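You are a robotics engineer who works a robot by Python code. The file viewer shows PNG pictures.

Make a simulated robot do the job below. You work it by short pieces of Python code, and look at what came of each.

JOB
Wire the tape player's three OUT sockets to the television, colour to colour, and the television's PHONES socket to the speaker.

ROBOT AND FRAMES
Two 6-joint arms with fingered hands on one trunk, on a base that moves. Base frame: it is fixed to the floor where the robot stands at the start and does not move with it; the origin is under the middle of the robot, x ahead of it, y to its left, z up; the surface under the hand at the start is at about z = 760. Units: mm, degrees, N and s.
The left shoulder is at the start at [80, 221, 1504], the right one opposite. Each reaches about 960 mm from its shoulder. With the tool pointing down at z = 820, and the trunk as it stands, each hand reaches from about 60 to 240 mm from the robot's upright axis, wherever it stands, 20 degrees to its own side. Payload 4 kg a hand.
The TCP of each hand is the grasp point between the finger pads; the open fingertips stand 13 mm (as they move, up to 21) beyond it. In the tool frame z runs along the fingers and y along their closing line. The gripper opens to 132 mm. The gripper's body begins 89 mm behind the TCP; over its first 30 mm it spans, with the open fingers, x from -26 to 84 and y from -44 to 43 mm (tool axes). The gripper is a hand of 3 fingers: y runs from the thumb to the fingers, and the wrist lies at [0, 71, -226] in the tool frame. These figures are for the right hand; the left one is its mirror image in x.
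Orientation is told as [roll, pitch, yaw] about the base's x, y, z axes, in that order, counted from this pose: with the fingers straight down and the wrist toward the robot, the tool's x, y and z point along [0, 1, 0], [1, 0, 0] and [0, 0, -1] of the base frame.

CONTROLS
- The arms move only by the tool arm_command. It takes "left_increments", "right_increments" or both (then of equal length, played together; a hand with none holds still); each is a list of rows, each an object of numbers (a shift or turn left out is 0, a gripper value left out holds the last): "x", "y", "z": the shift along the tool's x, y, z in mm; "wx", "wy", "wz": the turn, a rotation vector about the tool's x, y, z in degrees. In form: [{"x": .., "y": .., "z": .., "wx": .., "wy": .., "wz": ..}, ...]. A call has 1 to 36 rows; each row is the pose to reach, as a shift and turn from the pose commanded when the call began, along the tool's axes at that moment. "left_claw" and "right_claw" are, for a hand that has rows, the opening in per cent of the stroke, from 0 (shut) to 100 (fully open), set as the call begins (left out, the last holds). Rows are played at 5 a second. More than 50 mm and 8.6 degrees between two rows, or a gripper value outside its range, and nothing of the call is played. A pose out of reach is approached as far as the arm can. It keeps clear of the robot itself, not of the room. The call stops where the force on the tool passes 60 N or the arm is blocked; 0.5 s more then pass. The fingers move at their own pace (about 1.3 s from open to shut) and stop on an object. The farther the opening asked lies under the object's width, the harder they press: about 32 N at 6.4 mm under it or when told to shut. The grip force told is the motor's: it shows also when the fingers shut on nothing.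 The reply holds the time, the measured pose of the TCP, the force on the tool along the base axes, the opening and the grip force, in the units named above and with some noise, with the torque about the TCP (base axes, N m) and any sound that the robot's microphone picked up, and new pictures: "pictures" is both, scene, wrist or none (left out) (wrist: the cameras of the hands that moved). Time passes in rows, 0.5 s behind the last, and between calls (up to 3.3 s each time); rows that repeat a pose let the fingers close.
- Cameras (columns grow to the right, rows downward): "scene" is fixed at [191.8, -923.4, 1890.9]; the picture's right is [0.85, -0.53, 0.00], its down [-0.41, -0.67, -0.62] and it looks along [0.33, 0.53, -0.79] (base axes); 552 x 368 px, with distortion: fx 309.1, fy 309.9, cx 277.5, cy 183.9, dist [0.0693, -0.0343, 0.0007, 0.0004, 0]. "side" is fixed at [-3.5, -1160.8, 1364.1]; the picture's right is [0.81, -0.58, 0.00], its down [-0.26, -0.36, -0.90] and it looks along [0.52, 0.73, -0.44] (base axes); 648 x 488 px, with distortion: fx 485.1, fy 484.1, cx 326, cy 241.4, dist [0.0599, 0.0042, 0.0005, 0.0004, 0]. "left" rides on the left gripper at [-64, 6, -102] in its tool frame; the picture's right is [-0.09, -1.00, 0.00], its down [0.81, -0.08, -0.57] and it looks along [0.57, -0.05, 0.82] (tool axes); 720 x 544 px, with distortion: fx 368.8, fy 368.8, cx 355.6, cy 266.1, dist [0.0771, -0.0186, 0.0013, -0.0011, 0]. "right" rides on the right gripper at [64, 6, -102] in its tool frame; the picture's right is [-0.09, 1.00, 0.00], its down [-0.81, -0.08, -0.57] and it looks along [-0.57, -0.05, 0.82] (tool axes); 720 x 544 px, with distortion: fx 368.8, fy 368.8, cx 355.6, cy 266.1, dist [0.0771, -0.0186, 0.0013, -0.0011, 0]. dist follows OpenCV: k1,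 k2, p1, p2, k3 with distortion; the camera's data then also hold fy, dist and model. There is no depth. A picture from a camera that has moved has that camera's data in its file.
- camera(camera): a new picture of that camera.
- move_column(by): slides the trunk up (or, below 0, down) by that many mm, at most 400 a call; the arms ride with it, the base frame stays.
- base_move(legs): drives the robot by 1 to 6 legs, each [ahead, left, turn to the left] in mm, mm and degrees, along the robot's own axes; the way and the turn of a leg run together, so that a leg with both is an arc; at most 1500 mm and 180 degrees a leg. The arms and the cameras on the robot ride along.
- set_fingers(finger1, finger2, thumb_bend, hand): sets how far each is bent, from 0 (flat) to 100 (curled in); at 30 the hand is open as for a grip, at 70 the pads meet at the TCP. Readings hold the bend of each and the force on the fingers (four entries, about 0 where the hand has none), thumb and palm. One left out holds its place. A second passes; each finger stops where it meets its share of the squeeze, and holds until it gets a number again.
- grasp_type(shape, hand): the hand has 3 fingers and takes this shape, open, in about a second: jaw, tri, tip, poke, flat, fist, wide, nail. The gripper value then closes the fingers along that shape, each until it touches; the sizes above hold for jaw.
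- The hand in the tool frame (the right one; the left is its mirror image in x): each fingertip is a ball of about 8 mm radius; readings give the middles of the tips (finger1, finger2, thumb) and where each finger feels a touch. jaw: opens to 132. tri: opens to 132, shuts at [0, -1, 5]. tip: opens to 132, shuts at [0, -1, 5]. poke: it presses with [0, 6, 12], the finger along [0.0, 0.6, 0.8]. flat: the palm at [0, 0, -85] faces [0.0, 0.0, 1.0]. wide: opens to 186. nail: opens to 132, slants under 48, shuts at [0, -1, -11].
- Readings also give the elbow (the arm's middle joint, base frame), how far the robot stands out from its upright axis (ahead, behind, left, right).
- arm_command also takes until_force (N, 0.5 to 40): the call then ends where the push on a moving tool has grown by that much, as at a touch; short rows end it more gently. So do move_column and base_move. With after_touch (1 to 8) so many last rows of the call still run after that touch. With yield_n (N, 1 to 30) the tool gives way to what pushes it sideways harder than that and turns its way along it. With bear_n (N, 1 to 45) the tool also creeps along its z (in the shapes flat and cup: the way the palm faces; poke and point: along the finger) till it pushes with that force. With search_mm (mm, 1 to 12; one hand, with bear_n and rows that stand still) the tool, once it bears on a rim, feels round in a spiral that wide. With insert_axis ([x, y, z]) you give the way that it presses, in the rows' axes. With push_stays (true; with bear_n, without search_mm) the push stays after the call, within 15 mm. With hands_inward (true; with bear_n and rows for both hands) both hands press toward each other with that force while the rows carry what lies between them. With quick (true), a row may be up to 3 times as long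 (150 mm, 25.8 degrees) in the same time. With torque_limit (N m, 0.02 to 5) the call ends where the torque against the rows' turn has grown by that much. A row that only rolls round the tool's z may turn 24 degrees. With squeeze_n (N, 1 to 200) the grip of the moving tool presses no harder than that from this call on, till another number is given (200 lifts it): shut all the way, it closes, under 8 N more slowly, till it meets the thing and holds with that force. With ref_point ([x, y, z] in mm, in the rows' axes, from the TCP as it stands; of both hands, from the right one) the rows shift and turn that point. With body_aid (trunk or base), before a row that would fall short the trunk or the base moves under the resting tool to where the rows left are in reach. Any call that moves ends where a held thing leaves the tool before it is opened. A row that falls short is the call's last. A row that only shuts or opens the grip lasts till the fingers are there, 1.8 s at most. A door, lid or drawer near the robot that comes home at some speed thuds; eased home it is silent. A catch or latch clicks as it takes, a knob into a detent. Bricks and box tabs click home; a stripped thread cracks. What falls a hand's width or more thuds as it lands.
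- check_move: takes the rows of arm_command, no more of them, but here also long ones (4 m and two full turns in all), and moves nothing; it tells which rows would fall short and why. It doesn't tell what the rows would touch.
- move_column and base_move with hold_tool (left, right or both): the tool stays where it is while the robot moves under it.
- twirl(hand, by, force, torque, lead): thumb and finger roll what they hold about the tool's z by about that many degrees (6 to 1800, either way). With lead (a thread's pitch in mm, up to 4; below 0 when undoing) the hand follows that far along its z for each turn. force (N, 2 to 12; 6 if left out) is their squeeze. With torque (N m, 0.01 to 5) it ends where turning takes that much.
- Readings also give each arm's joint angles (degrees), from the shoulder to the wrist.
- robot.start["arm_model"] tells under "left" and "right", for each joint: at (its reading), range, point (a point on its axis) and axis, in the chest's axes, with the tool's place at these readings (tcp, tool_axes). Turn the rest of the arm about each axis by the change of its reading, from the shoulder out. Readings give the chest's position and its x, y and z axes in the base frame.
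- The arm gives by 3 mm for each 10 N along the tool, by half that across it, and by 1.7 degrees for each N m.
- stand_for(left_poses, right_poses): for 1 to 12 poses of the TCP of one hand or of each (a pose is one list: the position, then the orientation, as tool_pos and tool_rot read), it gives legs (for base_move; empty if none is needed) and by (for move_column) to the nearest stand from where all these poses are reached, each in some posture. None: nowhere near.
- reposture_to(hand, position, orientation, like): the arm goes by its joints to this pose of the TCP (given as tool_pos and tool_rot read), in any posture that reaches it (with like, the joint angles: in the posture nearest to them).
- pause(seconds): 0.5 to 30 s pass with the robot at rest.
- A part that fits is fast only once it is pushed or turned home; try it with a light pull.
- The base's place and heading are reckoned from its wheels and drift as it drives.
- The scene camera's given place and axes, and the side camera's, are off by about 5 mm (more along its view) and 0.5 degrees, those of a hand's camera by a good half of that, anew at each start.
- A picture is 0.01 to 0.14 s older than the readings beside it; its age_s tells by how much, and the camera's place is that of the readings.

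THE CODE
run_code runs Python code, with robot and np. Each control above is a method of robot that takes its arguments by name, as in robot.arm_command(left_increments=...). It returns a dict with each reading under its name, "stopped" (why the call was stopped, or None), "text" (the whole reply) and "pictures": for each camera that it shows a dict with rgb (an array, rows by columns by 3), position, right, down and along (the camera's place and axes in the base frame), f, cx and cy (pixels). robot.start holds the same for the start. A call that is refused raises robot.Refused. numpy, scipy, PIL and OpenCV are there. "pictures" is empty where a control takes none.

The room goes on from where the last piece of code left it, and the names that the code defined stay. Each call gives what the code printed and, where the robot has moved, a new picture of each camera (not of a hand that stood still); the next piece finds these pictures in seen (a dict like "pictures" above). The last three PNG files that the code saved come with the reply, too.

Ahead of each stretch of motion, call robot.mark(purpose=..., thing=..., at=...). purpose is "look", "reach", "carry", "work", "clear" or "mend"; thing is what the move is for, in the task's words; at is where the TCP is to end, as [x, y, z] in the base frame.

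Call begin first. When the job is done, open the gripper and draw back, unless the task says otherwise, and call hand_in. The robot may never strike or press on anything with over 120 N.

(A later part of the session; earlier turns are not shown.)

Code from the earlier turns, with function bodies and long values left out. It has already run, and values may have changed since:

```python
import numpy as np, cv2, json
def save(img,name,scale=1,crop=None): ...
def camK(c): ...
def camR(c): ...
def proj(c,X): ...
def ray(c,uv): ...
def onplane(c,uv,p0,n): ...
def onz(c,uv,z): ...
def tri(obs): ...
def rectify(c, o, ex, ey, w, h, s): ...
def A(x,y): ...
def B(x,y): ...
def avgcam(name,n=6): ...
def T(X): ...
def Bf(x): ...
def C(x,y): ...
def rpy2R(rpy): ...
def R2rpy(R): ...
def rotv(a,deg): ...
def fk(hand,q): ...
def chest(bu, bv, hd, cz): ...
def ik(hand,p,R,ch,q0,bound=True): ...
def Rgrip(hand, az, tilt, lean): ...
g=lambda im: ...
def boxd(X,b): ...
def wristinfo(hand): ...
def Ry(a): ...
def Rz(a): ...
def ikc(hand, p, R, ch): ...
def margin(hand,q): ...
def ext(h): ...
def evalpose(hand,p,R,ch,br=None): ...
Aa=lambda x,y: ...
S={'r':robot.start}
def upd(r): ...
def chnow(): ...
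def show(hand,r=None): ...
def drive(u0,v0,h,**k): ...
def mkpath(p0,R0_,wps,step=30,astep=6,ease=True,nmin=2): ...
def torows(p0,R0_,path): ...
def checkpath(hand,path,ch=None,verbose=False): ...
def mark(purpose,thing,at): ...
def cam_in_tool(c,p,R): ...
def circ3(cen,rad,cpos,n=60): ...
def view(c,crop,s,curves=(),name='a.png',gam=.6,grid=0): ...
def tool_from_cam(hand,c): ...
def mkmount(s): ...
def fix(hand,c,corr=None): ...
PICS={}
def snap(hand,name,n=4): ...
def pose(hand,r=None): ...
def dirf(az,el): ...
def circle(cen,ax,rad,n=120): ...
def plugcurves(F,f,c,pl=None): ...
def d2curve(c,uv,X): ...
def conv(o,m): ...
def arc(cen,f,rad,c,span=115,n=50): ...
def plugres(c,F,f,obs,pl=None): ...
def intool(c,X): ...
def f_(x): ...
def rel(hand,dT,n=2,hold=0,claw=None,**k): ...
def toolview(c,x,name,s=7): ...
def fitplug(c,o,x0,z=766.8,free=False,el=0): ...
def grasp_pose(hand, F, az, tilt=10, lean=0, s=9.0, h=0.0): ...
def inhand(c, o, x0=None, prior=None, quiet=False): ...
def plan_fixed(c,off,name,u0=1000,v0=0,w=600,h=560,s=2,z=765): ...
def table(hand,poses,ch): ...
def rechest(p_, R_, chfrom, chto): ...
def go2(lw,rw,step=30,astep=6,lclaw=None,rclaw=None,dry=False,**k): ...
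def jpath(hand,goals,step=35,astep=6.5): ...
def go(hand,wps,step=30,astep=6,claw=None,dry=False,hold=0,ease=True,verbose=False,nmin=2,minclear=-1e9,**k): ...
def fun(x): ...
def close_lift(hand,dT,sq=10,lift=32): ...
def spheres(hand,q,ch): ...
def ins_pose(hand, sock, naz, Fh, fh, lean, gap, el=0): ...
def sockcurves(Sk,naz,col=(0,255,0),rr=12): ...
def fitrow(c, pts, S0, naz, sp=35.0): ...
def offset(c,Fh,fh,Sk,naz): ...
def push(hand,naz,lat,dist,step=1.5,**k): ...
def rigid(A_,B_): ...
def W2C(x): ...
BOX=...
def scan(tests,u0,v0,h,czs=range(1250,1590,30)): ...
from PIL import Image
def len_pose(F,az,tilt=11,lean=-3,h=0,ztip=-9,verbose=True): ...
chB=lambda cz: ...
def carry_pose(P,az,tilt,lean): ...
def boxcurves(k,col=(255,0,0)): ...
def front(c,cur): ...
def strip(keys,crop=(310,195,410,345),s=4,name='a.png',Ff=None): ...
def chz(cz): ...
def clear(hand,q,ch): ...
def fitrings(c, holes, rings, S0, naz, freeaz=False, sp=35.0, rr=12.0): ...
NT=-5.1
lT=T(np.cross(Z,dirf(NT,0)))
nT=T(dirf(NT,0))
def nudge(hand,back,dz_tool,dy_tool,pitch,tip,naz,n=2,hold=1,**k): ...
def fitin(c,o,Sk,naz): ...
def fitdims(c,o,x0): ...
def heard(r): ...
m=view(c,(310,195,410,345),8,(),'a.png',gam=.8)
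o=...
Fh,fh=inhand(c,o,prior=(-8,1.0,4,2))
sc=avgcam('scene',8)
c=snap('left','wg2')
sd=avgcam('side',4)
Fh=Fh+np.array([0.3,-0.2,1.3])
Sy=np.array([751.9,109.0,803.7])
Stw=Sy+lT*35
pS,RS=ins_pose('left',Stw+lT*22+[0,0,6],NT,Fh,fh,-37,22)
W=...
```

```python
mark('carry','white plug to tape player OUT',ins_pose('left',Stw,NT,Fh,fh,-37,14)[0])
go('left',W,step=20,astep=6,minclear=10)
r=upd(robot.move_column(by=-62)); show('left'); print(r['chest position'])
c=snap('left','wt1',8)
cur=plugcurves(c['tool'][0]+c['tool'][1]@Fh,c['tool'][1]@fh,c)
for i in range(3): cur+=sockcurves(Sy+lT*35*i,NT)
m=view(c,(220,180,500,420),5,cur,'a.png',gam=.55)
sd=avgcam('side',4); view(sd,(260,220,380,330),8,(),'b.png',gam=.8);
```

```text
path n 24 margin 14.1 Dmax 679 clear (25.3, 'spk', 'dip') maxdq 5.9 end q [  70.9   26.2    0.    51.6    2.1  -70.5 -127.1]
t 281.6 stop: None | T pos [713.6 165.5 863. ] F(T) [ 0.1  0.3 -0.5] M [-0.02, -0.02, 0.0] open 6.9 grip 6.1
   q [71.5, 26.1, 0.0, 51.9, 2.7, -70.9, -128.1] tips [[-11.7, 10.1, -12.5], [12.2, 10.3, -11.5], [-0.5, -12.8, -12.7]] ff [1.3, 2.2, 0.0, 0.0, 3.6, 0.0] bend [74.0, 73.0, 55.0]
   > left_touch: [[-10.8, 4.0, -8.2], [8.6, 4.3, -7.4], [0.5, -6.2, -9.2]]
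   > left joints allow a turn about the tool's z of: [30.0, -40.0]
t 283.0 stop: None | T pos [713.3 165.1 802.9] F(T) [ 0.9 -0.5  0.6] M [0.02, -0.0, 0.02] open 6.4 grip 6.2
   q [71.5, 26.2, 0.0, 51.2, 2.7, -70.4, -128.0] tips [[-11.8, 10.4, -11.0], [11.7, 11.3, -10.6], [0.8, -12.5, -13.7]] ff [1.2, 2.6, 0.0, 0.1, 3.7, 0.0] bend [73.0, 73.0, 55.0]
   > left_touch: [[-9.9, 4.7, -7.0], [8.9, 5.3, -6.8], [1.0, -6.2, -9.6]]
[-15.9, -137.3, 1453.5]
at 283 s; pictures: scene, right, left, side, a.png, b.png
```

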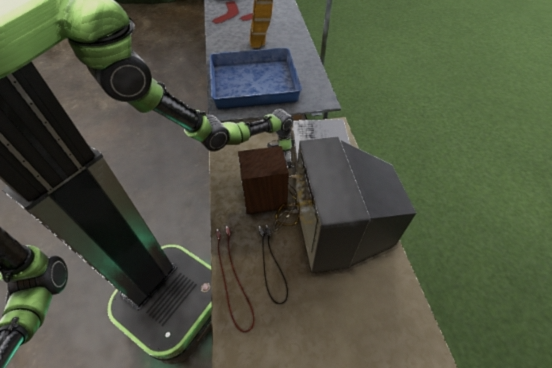

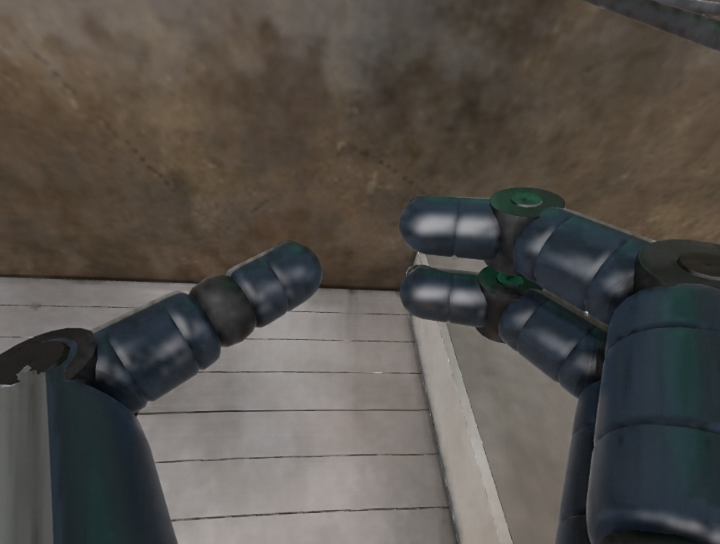

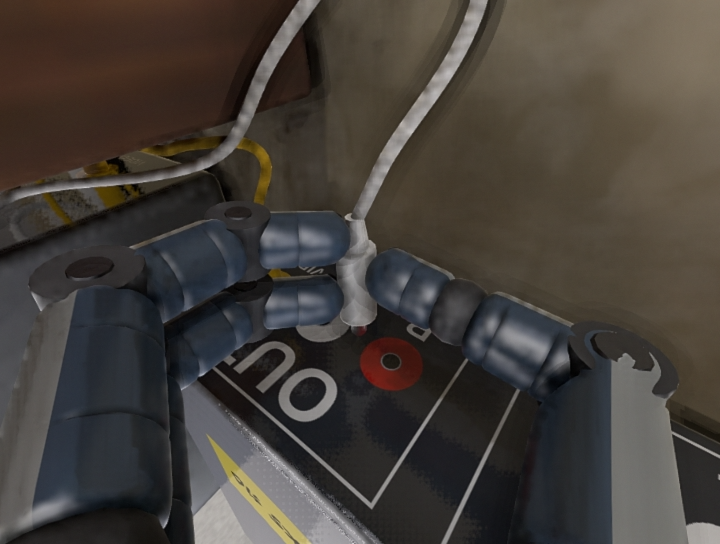

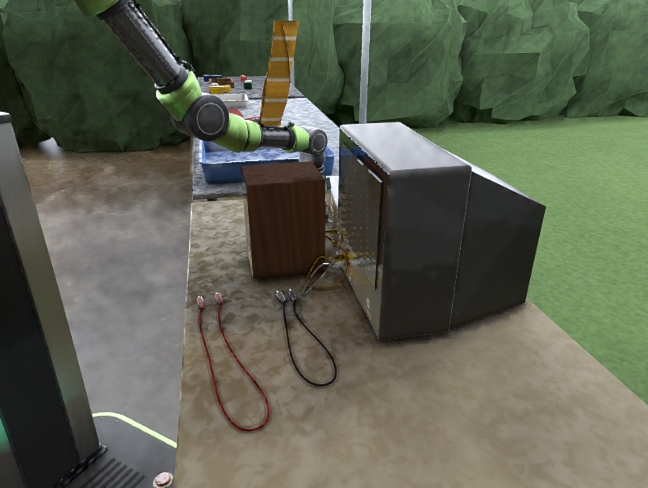

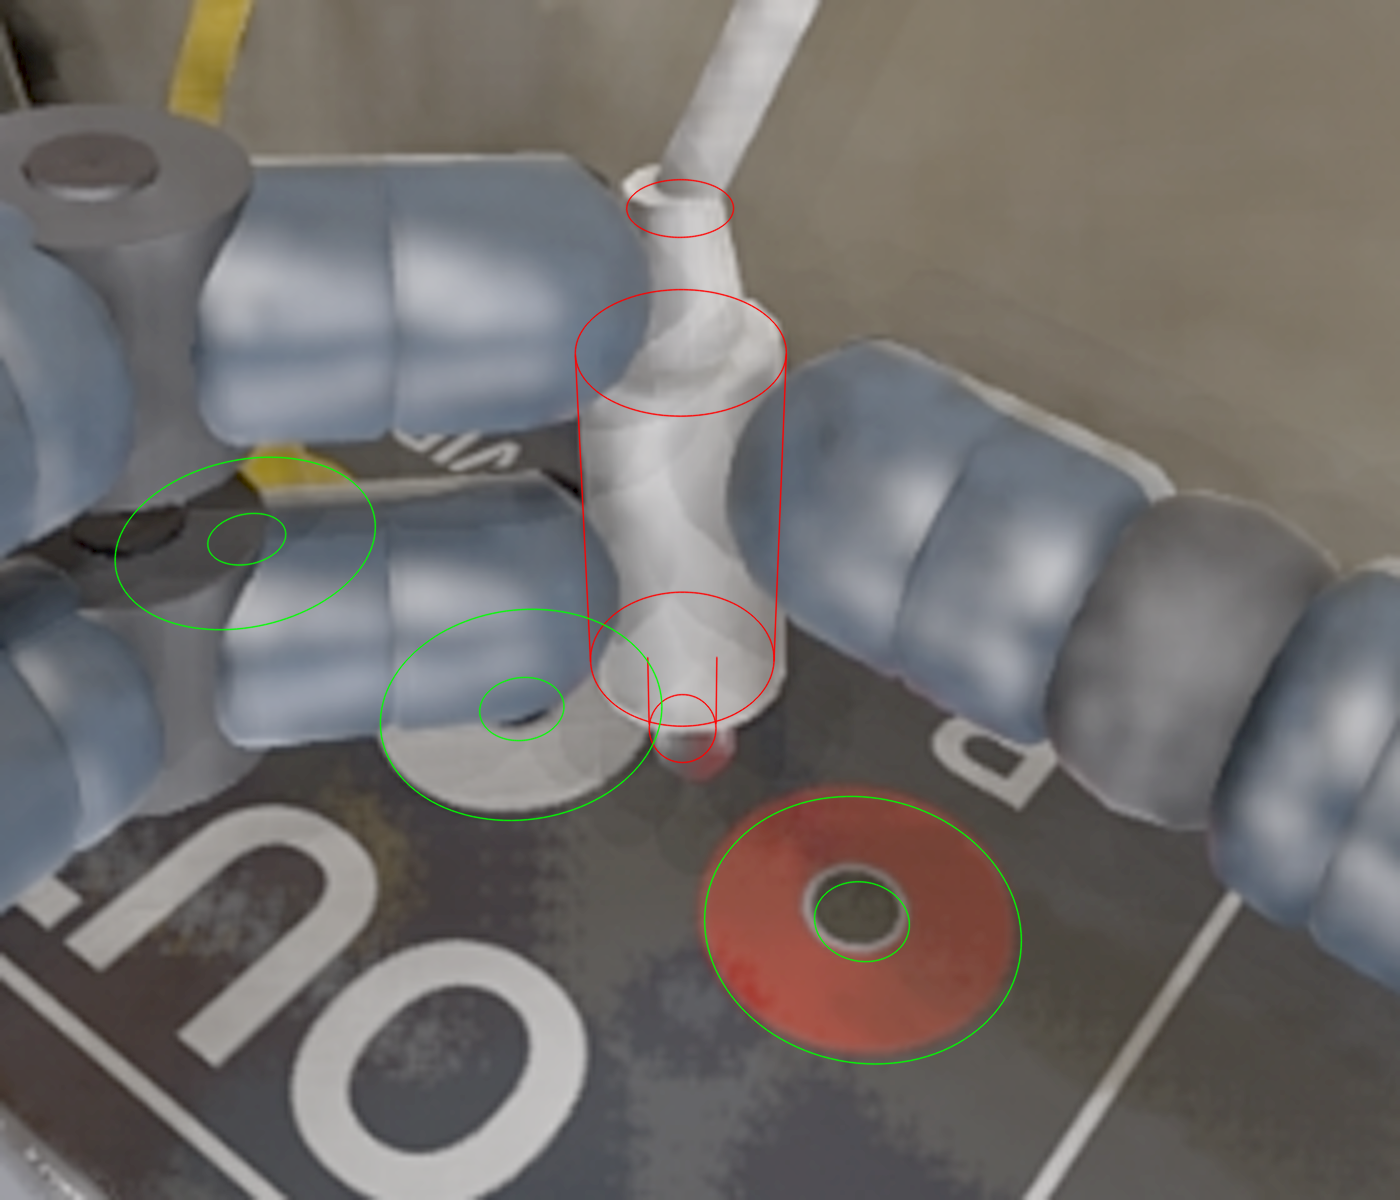

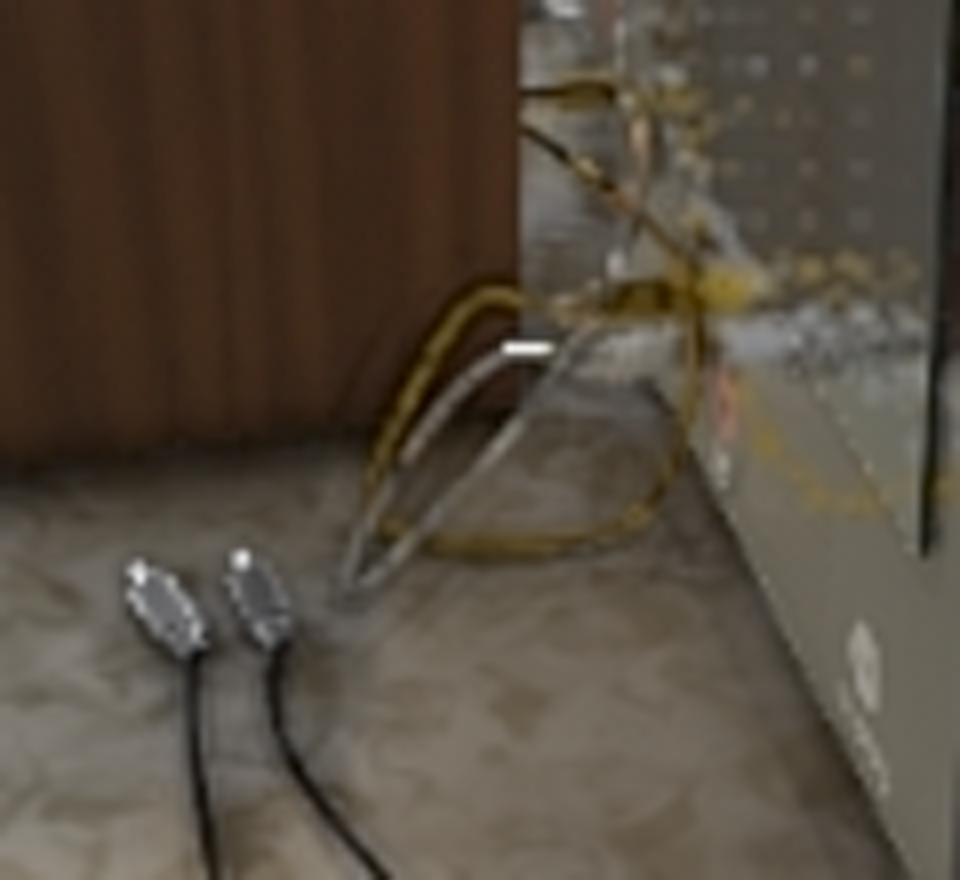

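```python
c=PICS['wt1']
holes={1:m(856,906)}
rings={0:[m(378,725),m(510,810),m(420,785),m(620,770)],1:[m(698,910),m(845,785),m(1016,935),m(870,1053),m(745,1005),m(960,830)]}
Stw=fitrings(c,holes,rings,Sy+lT*35,NT)
m=view(c,(310,195,410,345),8,(),'a.png',gam=1.0)
```

```text
socket [754.7 143.1 803.3] res [-0.1, 0.7, 0.1, -0.0, 0.3, -0.0, -0.2, -0.2, -0.3, -0.4, -0.1, 0.7]
at 283 s; pictures: a.png
```

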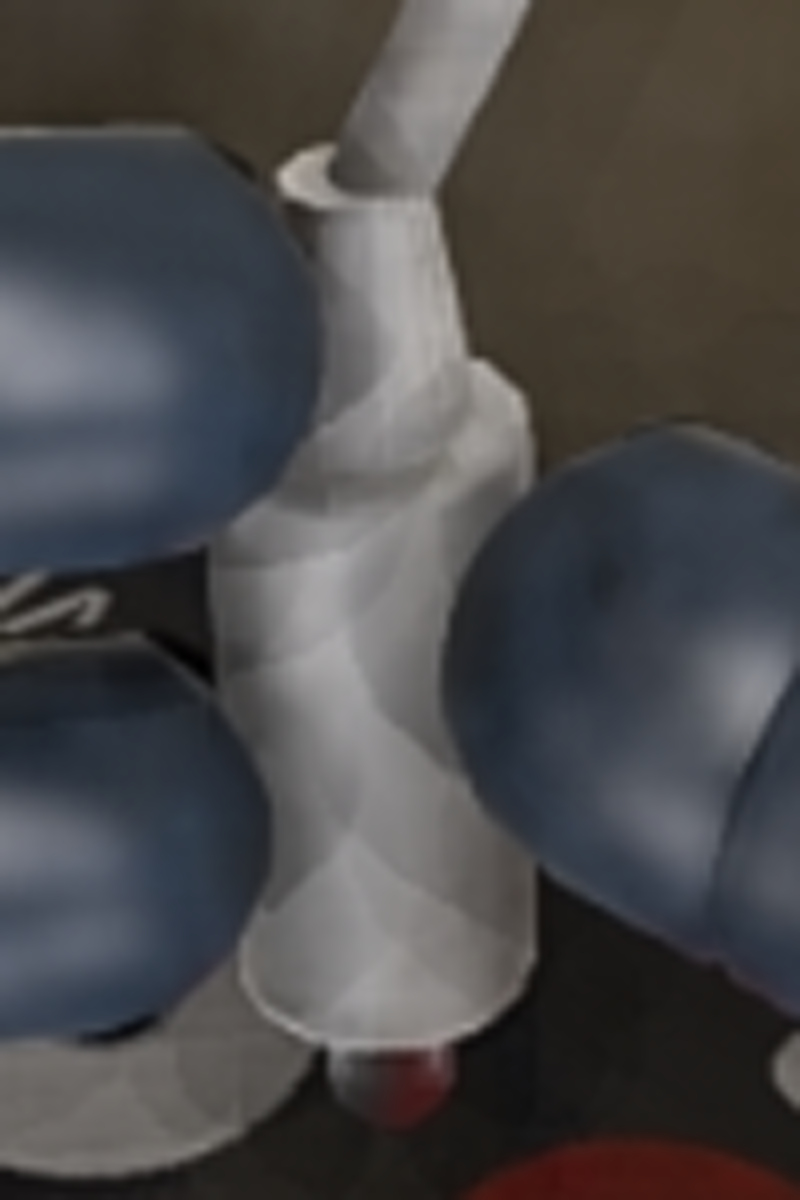

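```python
c=PICS['wt1']
o={'S':[m(208,570),m(215,660),m(240,950),m(534,450),m(537,880),m(537,940)],'F':[m(258,1005),m(305,1037),m(385,1049),m(455,1038),m(512,997)],'B':[m(500,372),m(370,512)],'T':[m(392,1129),m(337,1100),m(448,1100)],'E':[m(276,182),m(305,207),m(360,212)]}
Fh,fh=inhand(c,o,prior=(-6,1.5,0,5))
for ln in (-37,-30,-25):
    table('left',[('g14',*ins_pose('left',Stw,NT,Fh,fh,ln,14)),('g0',*ins_pose('left',Stw,NT,Fh,fh,ln,0))],chnow())
def gaps(hand,p,R,sock,naz,pts):
    n=dirf(naz,0); return {k:(round(float((Bf(sock)-Bf(p)-R@np.array(a))@n),1),round(float(p[2]+(R@np.array(a))[2]),1)) for k,a in pts.items()}
pts={'palm_t':[19,-33,-100],'palm_c':[28,0,-110],'knuckle':[23,55,-50],'dip':[21.5,36,-19],'thumbk':[12,-57,-50]}
for ln in (-37,-30,-25): print(ln,gaps('left',*ins_pose('left',Stw,NT,Fh,fh,ln,0),Stw,NT,pts))
```

```text
in hand F [21.4 -2.9 -6.6] yaw -7.2 pitch -1.2 zc -6.1 sd [0.4 0.1 0.4 0.2 0.5] maxres 0.80 tip [31.3 -4.1 -6.8]
   g14 [  67.2   29.4    0.    45.4   -0.   -70.3 -127.8] m 40 D 691 (13.5, 'spk', 'knuckle')
   g0 [  66.5   32.7    0.    39.7   -0.1  -67.9 -127.1] m 38 D 700 (1.1, 'tape', 'thumbknuckle')
   g14 [  64.7   25.5    0.    53.1   -6.7  -70.9 -123.8] m 42 D 675 (9.5, 'spk', 'knuckle')
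   g0 [  64.    28.3    0.    48.5   -6.9  -69.2 -122.8] m 43 D 685 (1.1, 'tape', 'thumbknuckle')
   g14 [  62.8   23.3    0.    57.3  -11.6  -70.9 -120.9] m 44 D 666 (8.3, 'spk', 'knuckle')
   g0 [  62.1   26.     0.    53.   -11.9  -69.5 -119.9] m 45 D 675 (1.1, 'tape', 'thumbknuckle')
-37 {'palm_t': (-3.4, 858.9), 'palm_c': (-8.4, 887.4), 'knuckle': (4.8, 872.9), 'dip': (4.5, 836.7), 'thumbk': (1.6, 804.3)}
-30 {'palm_t': (-3.4, 868.3), 'palm_c': (-8.4, 894.1), 'knuckle': (4.8, 870.0), 'dip': (4.5, 833.7), 'thumbk': (1.6, 812.8)}
-25 {'palm_t': (-3.4, 874.5), 'palm_c': (-8.4, 898.0), 'knuckle': (4.8, 867.4), 'dip': (4.5, 831.2), 'thumbk': (1.6, 818.8)}
at 283 s; pictures: none, as the robot has not moved
```

```python
def fvec(yaw,pitch):
    a,b=np.radians([yaw,pitch]); return np.array([np.cos(a)*np.cos(b),np.sin(a)*np.cos(b),np.sin(b)])
tipv=Fh+fh*10; fh_=fvec(-6.4,-0.4); Fh_=tipv-fh_*10
p14,R14=ins_pose('left',Stw,NT,Fh_,fh_,-31,14)
pm,Rm=ins_pose('left',Stw+lT*9+[0,0,2],NT,Fh_,fh_,-33,17.5)
go('left',[(pm,Rm),(p14,R14)],step=8,astep=3,minclear=4,hold=1)
c=snap('left','wt2',8)
cur=plugcurves(c['tool'][0]+c['tool'][1]@Fh,c['tool'][1]@fh,c)+sockcurves(Stw,NT)+sockcurves(Stw+lT*35,NT)
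offset(c,Fh,fh,Stw,NT)
m=view(c,(280,190,520,430),5,cur,'a.png',gam=.65)
```

```text
path n 6 margin 36.7 Dmax 680 clear (9.7, 'spk', 'knuckle') maxdq 2.0 end q [  65.1   25.5    0.    53.    -5.7  -71.  -123.3]
t 284.9 stop: None | T pos [719.1 143.6 797.7] F(T) [ 0.1  0.7 -0.4] M [0.0, 0.02, 0.02] open 5.7 grip 9.7
   q [65.6, 25.5, 0.0, 53.1, -5.4, -71.1, -124.2] tips [[-11.8, 10.4, -11.0], [11.7, 11.3, -10.6], [-0.2, -10.5, -13.0]] ff [3.2, 4.5, 0.0, 0.0, 7.0, 0.0] bend [74.0, 73.0, 56.0]
   > left_touch: [[-9.0, 4.1, -5.7], [8.9, 4.8, -6.7], [0.9, -6.2, -8.5]]
   > left joints allow a turn about the tool's z of: [40.0, -40.0]
tip rel socket: along -3.8 left 0.3 up -0.7 | axis yaw 0.8 pitch 0.3
at 285 s; pictures: scene, left, side, a.png
```

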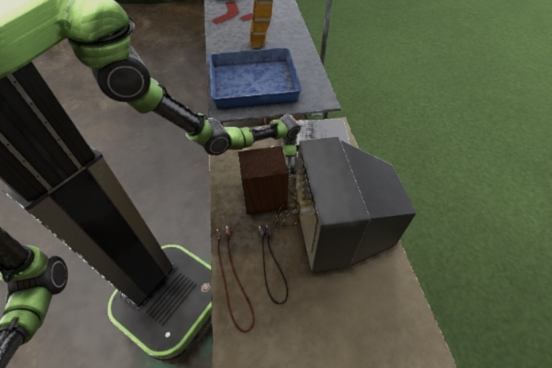

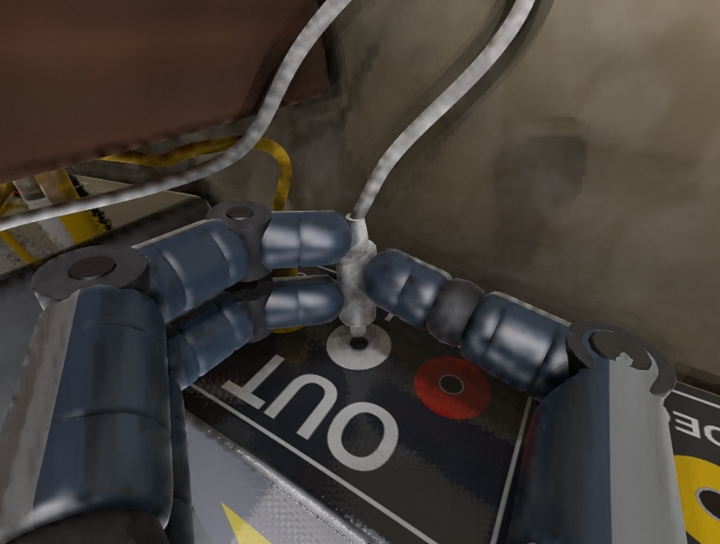

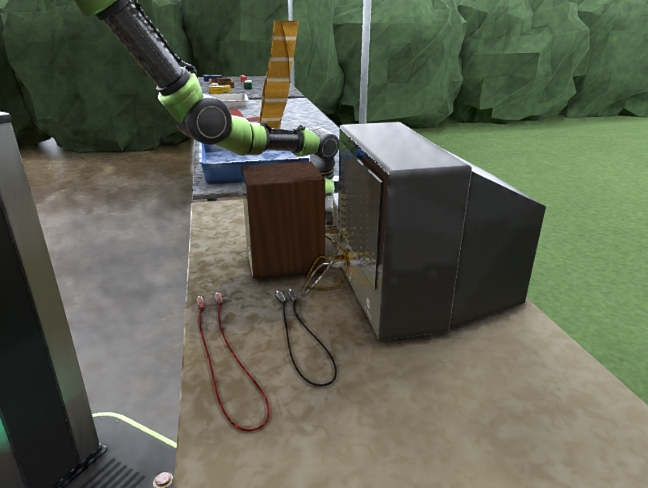

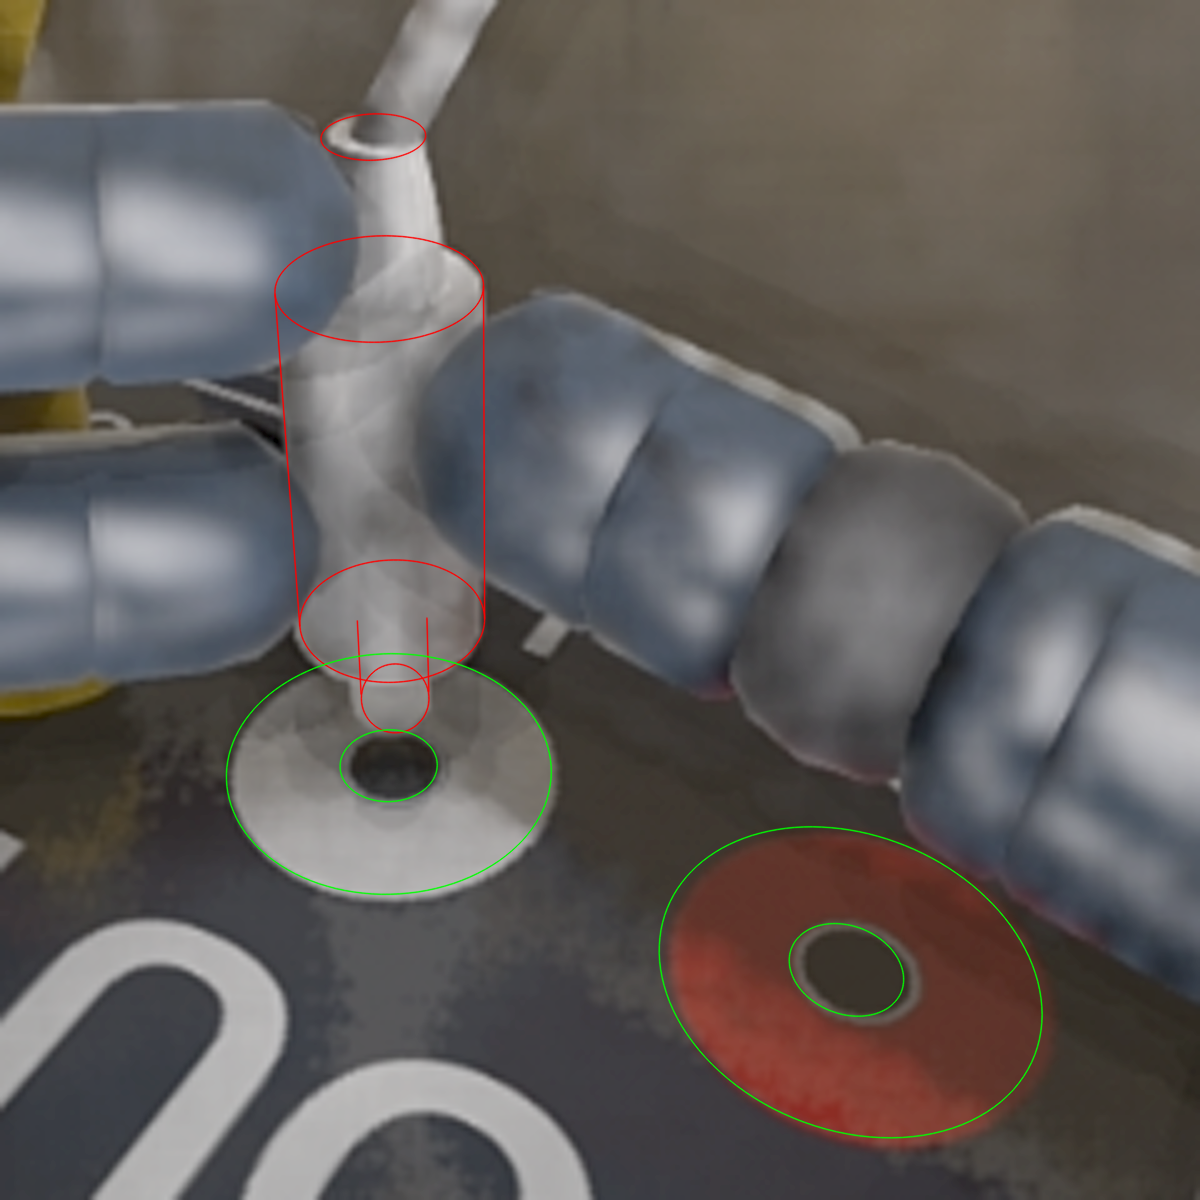

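```python
c=PICS['wt2']
holes={0:m(393,768),1:m(855,973)}
rings={0:[m(230,778),m(390,899),m(557,775),m(510,860),m(275,860),m(510,690)],1:[m(668,955),m(895,1148),m(1053,1020),m(730,1075),m(820,832)]}
Sk=fitrings(c,holes,rings,Stw,NT)
Fh=Fh+np.array([0,0.3,0]); fh=fvec(-6.6,-1.2)
d=offset(c,Fh,fh,Sk,NT)
mark('work','white plug into tape player OUT',ins_pose('left',Stw,NT,Fh,fh,-31,0)[0])
push('left',NT,(-d[1],-d[2]),15,step=1.4,until_force=4)
c=snap('left','wt3',6)
m=view(c,(280,190,520,430),5,(),'a.png',gam=.65)
```

```text
socket [754.3 143.9 803.8] res [0.1, -0.0, 0.2, 0.2, -0.1, -0.1, 0.1, 0.2, 0.3, -0.0, 0.1, -0.6, 0.2, 0.6, 0.3]
tip rel socket: along -3.3 left -0.9 up -1.0 | axis yaw 0.3 pitch 0.6
t 287.1 stop: stopped in row 9 (left hand): the force on the tool changed by as much as was asked; the commanded pose now lies on the row's line, as far along as the tool got | T pos [725.1 143.5 797. ] F(T) [-2.9 -0.5 -0.2] M [-0.03, -0.02, -0.02] open 4.8 grip 10.2
   q [65.4, 26.6, 0.0, 51.4, -5.5, -70.6, -123.9] tips [[-11.4, 6.2, -13.1], [10.8, 10.4, -11.5], [-0.2, -10.5, -13.0]] ff [1.6, 4.9, 0.0, 0.0, 6.3, 0.1] bend [75.0, 74.0, 56.0]
   > left_touch: [[-6.9, 1.1, -6.2], [7.2, 5.5, -3.9], [3.9, -6.3, -4.9]]
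   > left joints allow a turn about the tool's z of: [40.0, -40.0]
   > stopped in row 9 (left hand): the force on the tool changed by as much as was asked; the commanded pose now lies on the row's line, as far along as the tool got
at 287 s; pictures: scene, left, side, a.png
```

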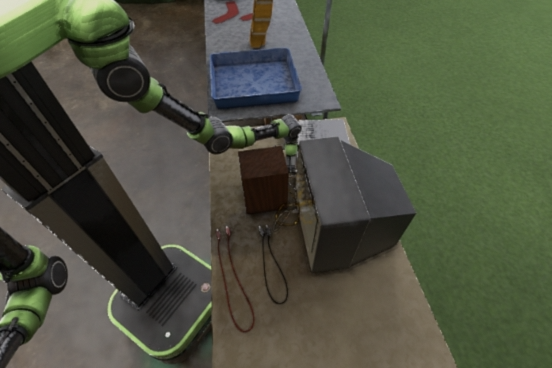

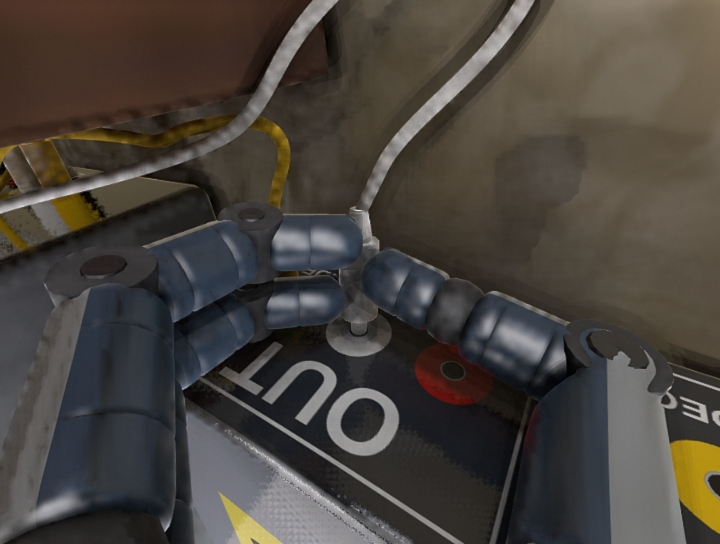

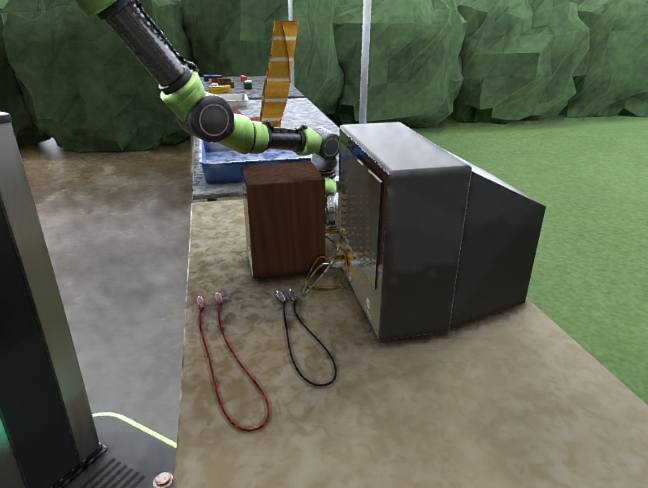

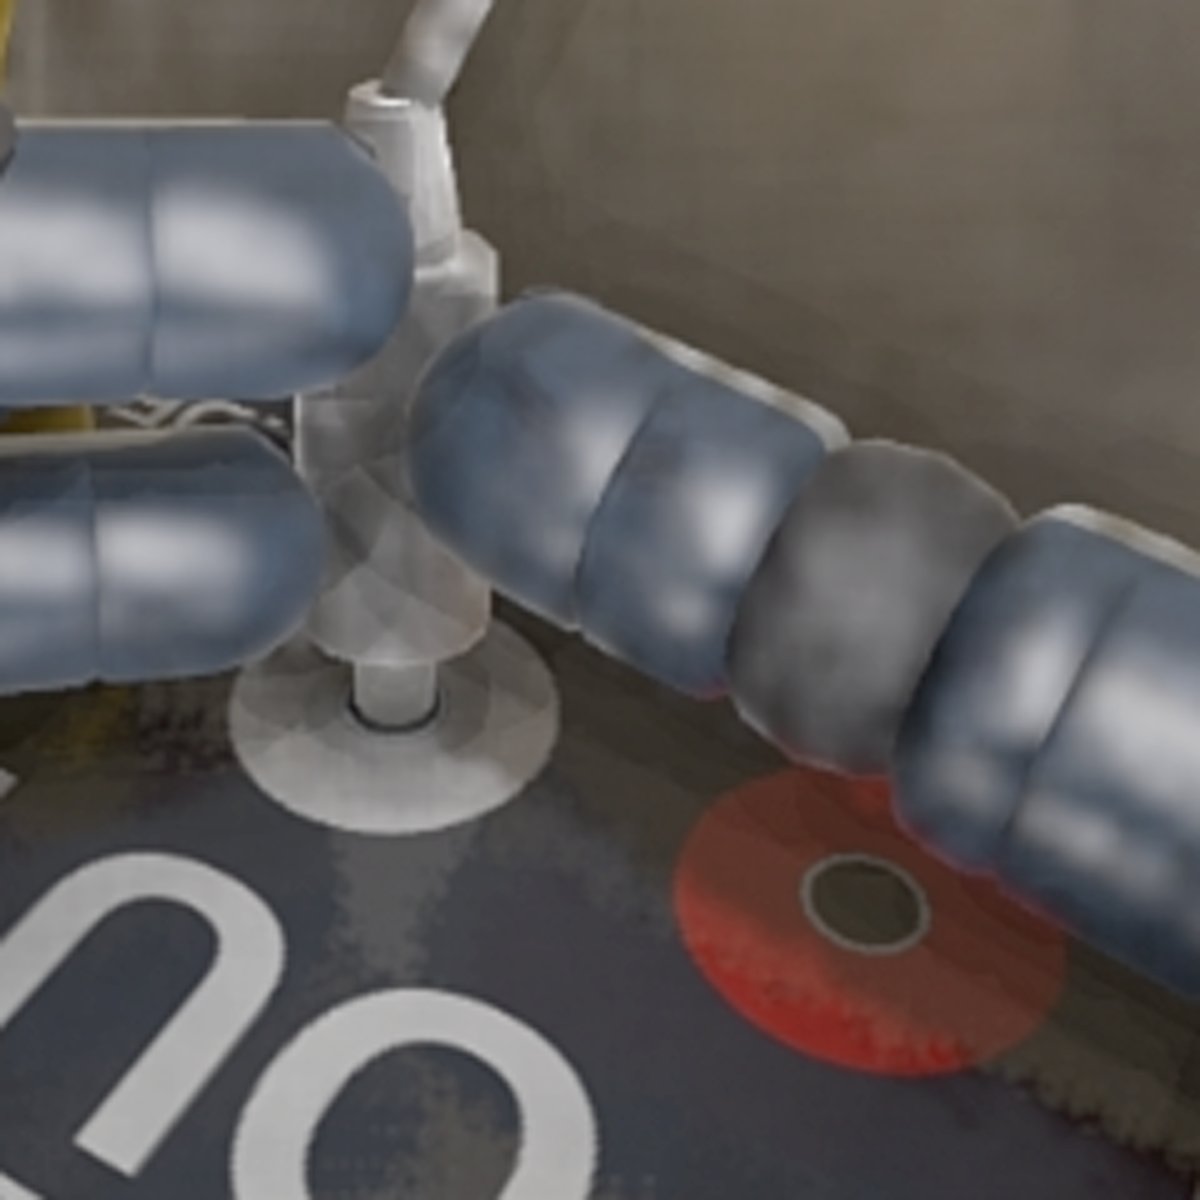

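```python
c=PICS['wt3']
holes={1:m(866,904)}
rings={0:[m(229,718),m(390,834),m(559,715),m(510,797),m(275,795),m(520,638)],1:[m(673,890),m(905,1075),m(1067,965),m(740,1010),m(730,797)]}
Sk=fitrings(c,holes,rings,Stw,NT)
o={'S':[m(296,410),m(298,460),m(498,280),m(491,610)],'F':[m(320,650),m(350,661),m(395,666),m(440,660),m(475,641)],'B':[m(480,238),m(420,292)],'E':[m(348,97),m(380,113),m(410,112)]}
F5,f5=fitin(c,o,Sk,NT)
view(c,(310,190,410,365),6,plugcurves(F5,f5,c)+sockcurves(Sk,NT),'a.png',gam=.7)
print(S['r']['text'])
```

```text
socket [755.9 143.5 803.9] res [-0.1, 0.6, -0.1, -0.2, 0.5, 0.3, 0.4, 0.6, -0.1, -0.1, -0.1, 0.3, 0.9]
standoff 7.5 pitch -10.3 yaw 1.1 res [0.5, 0.3, 0.6, 0.7, -0.7, -0.2, 0.0, -0.0, 0.1, -0.1, -0.2, -0.0, 0.2, 0.4] in tool [21.9 -3.2 -5.8] [ -5.5 -10.6]
clock: 287.1
left_tool_pos: [723.5, -151.2, 797.0]
left_tool_rot: [3.3, -31.4, -125.9]
left_force: [-2.9, 0.7, -0.2]
left_moment: [-0.04, -0.01, -0.02]
left_opening: 4.8
left_finger_force: 10.2
left_shape: nail
left_bend: [75.0, 74.0, 56.0]
left_finger forces: [1.6, 4.9, 0.0, 0.0, 6.3, 0.1]
left_fingertips: [[-11.4, 6.2, -13.1], [10.8, 10.4, -11.5], [-0.2, -10.5, -13.0]]
left_touch: [[-6.9, 1.1, -6.2], [7.2, 5.5, -3.9], [3.9, -6.3, -4.9]]
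left_joint angles: [65.4, 26.6, 0.0, 51.4, -5.5, -70.6, -123.9]
left_elbow: [416.2, -105.4, 1139.3]
right_tool_pos: [-344.8, -643.1, 982.4]
right_tool_rot: [-9.1, -2.8, -9.8]
right_force: [0.1, 0.1, -0.1]
right_moment: [0.0, -0.02, 0.0]
right_opening: 21.9
right_finger_force: 0.1
right_shape: nail
right_bend: [68.0, 69.0, 48.0]
right_finger forces: [0.1, 0.0, 0.1, 0.0, 0.0, 0.0]
right_fingertips: [[12.1, 19.5, -10.0], [-12.1, 19.1, -11.1], [0.0, -20.4, -12.4]]
right_joint angles: [43.9, -4.3, 0.0, 123.1, -36.5, -101.6, -107.5]
right_elbow: [-183.7, -313.6, 1078.6]
left joints allow a turn about the tool's z of: [40.0, -40.0]
trunk travel left (down, up): [-706.0, 134.0]
robot x, y, heading: [-21.2, -134.8, -63.8]
stands out: [380.0, 290.0, 767.0, 582.0]
chest position: [-16.0, -137.3, 1453.5]
chest axes: [[0.4405, -0.8978, -0.0012], [0.8978, 0.4405, -0.0007], [0.0012, -0.0008, 1.0]]
stopped in row 9 (left hand): the force on the tool changed by as much as was asked; the commanded pose now lies on the row's line, as far along as the tool got
at 287 s; pictures: a.png
```

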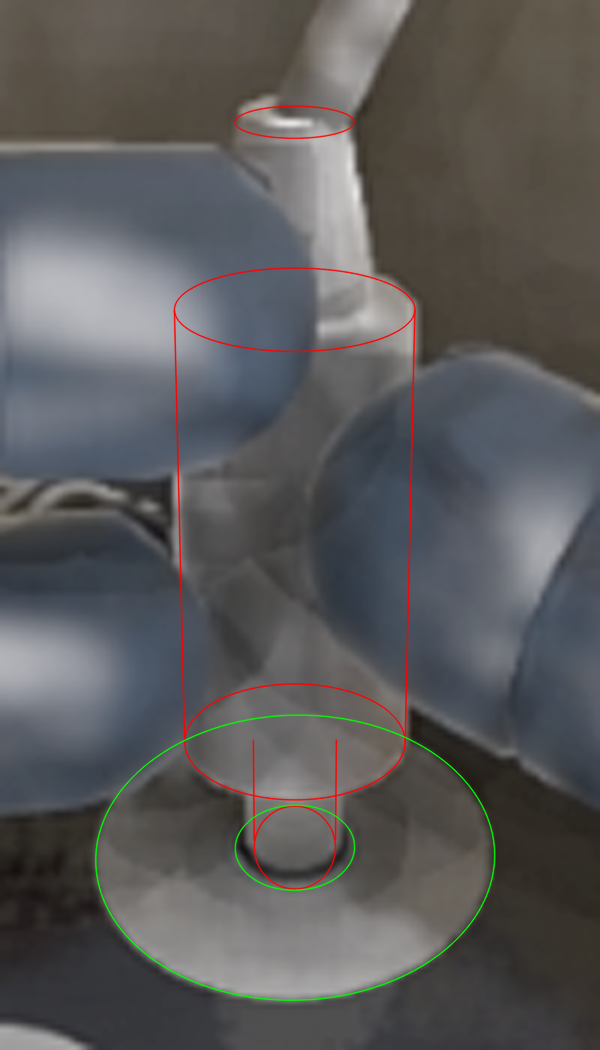

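```python
ch=chnow()
for P in ([700,225],[690,250],[670,250],[660,275],[640,250]):
    for az_ in (15,35,55):
        R_=Rgrip('left',az_,5,0); s,D=ikc('left',Bf(P+[759.]),R_,ch)
        if not s: print(P,az_,'out',round(D)); continue
        q=s[0]; S_=[x for x in spheres('left',q,ch)]
        X=np.array([x[0] for x in S_]); rr=np.array([x[1] for x in S_])
        Y=np.c_[(X-Sy)@nT,(X-Sy)@lT,X[:,2]]
        print(P,az_,'D %.0f m %.0f spk %.0f tape %.0f'%(D,margin('left',q),(boxd(X,BOX['spk'])-rr).min(),(boxd(Y,([0,-27,760],[300,340,841]))-rr).min()))
view(PICS['wt3'],(0,0,720,300),2,[(np.array([Bf([u,v,762]) for v in np.linspace(120,300,10)]),(255,0,0)) for u in (650,675,700,725)]+[(np.array([Bf([u,v,762]) for u in np.linspace(650,750,10)]),(0,0,255)) for v in (125,150,175,200,225,250)],'a.png');
```

```text
[700, 225] 15 D 678 m 45 spk -22 tape 25
[700, 225] 35 D 696 m 34 spk -16 tape 10
[700, 225] 55 D 715 m 25 spk 2 tape -0
[690, 250] 15 D 678 m 43 spk -7 tape 37
[690, 250] 35 D 696 m 36 spk 1 tape 22
[690, 250] 55 D 714 m 25 spk 17 tape 12
[670, 250] 15 D 664 m 42 spk -10 tape 57
[670, 250] 35 D 682 m 35 spk -3 tape 42
[670, 250] 55 D 701 m 26 spk 11 tape 32
[660, 275] 15 D 666 m 39 spk 3 tape 69
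[660, 275] 35 D 683 m 37 spk 12 tape 54
[660, 275] 55 D 702 m 28 spk 28 tape 44
[640, 250] 15 D 645 m 41 spk -13 tape 87
[640, 250] 35 D 663 m 33 spk -7 tape 72
[640, 250] 55 D 681 m 23 spk 5 tape 62
at 287 s; pictures: a.png
```

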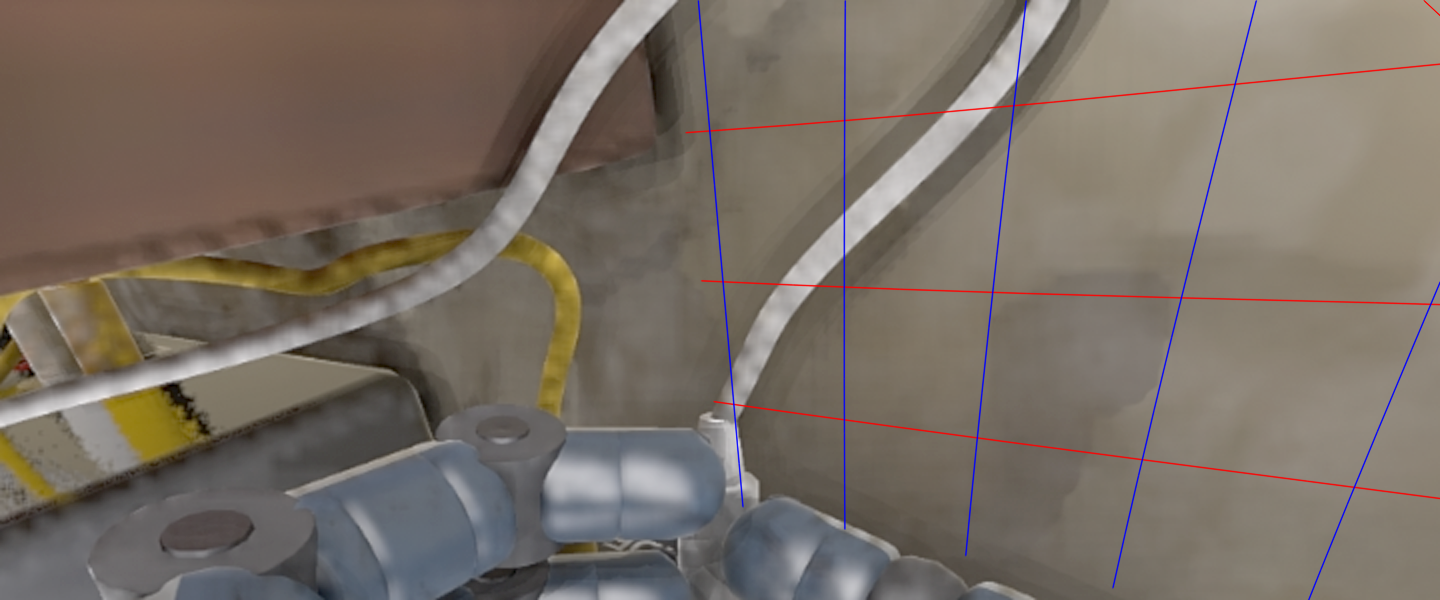

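```python
c=snap('left','w_now') if False else None
```

```text
at 287 s; pictures: none, as the robot has not moved
```

```python
c=snap('left','w_now')
Image.fromarray((255*(c['rgb']/255.)**.6).astype(np.uint8)).resize((1440,1088)).save('a.png')
sc=avgcam('scene',4); Image.fromarray(sc['rgb']).resize((1656,1104),Image.BICUBIC).save('b.png')
sd=avgcam('side',4); Image.fromarray(sd['rgb']).resize((1296,976),Image.BICUBIC).save('c.png')
show('left'); print(Fh,fh)
```

```text
t 287.1 stop: stopped in row 9 (left hand): the force on the tool changed by as much as was asked; the commanded pose now lies on the row's line, as far along as the tool got | T pos [725.1 143.5 797. ] F(T) [-2.9 -0.5 -0.2] M [-0.03, -0.02, -0.02] open 4.8 grip 10.2
   q [65.4, 26.6, 0.0, 51.4, -5.5, -70.6, -123.9] tips [[-11.4, 6.2, -13.1], [10.8, 10.4, -11.5], [-0.2, -10.5, -13.0]] ff [1.6, 4.9, 0.0, 0.0, 6.3, 0.1] bend [75.0, 74.0, 56.0]
   > left_touch: [[-6.9, 1.1, -6.2], [7.2, 5.5, -3.9], [3.9, -6.3, -4.9]]
   > left joints allow a turn about the tool's z of: [40.0, -40.0]
   > stopped in row 9 (left hand): the force on the tool changed by as much as was asked; the commanded pose now lies on the row's line, as far along as the tool got
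[21.4 -2.6 -6.6] [ 1.  -0.1 -0. ]
at 287 s; pictures: a.png, b.png, c.png
```

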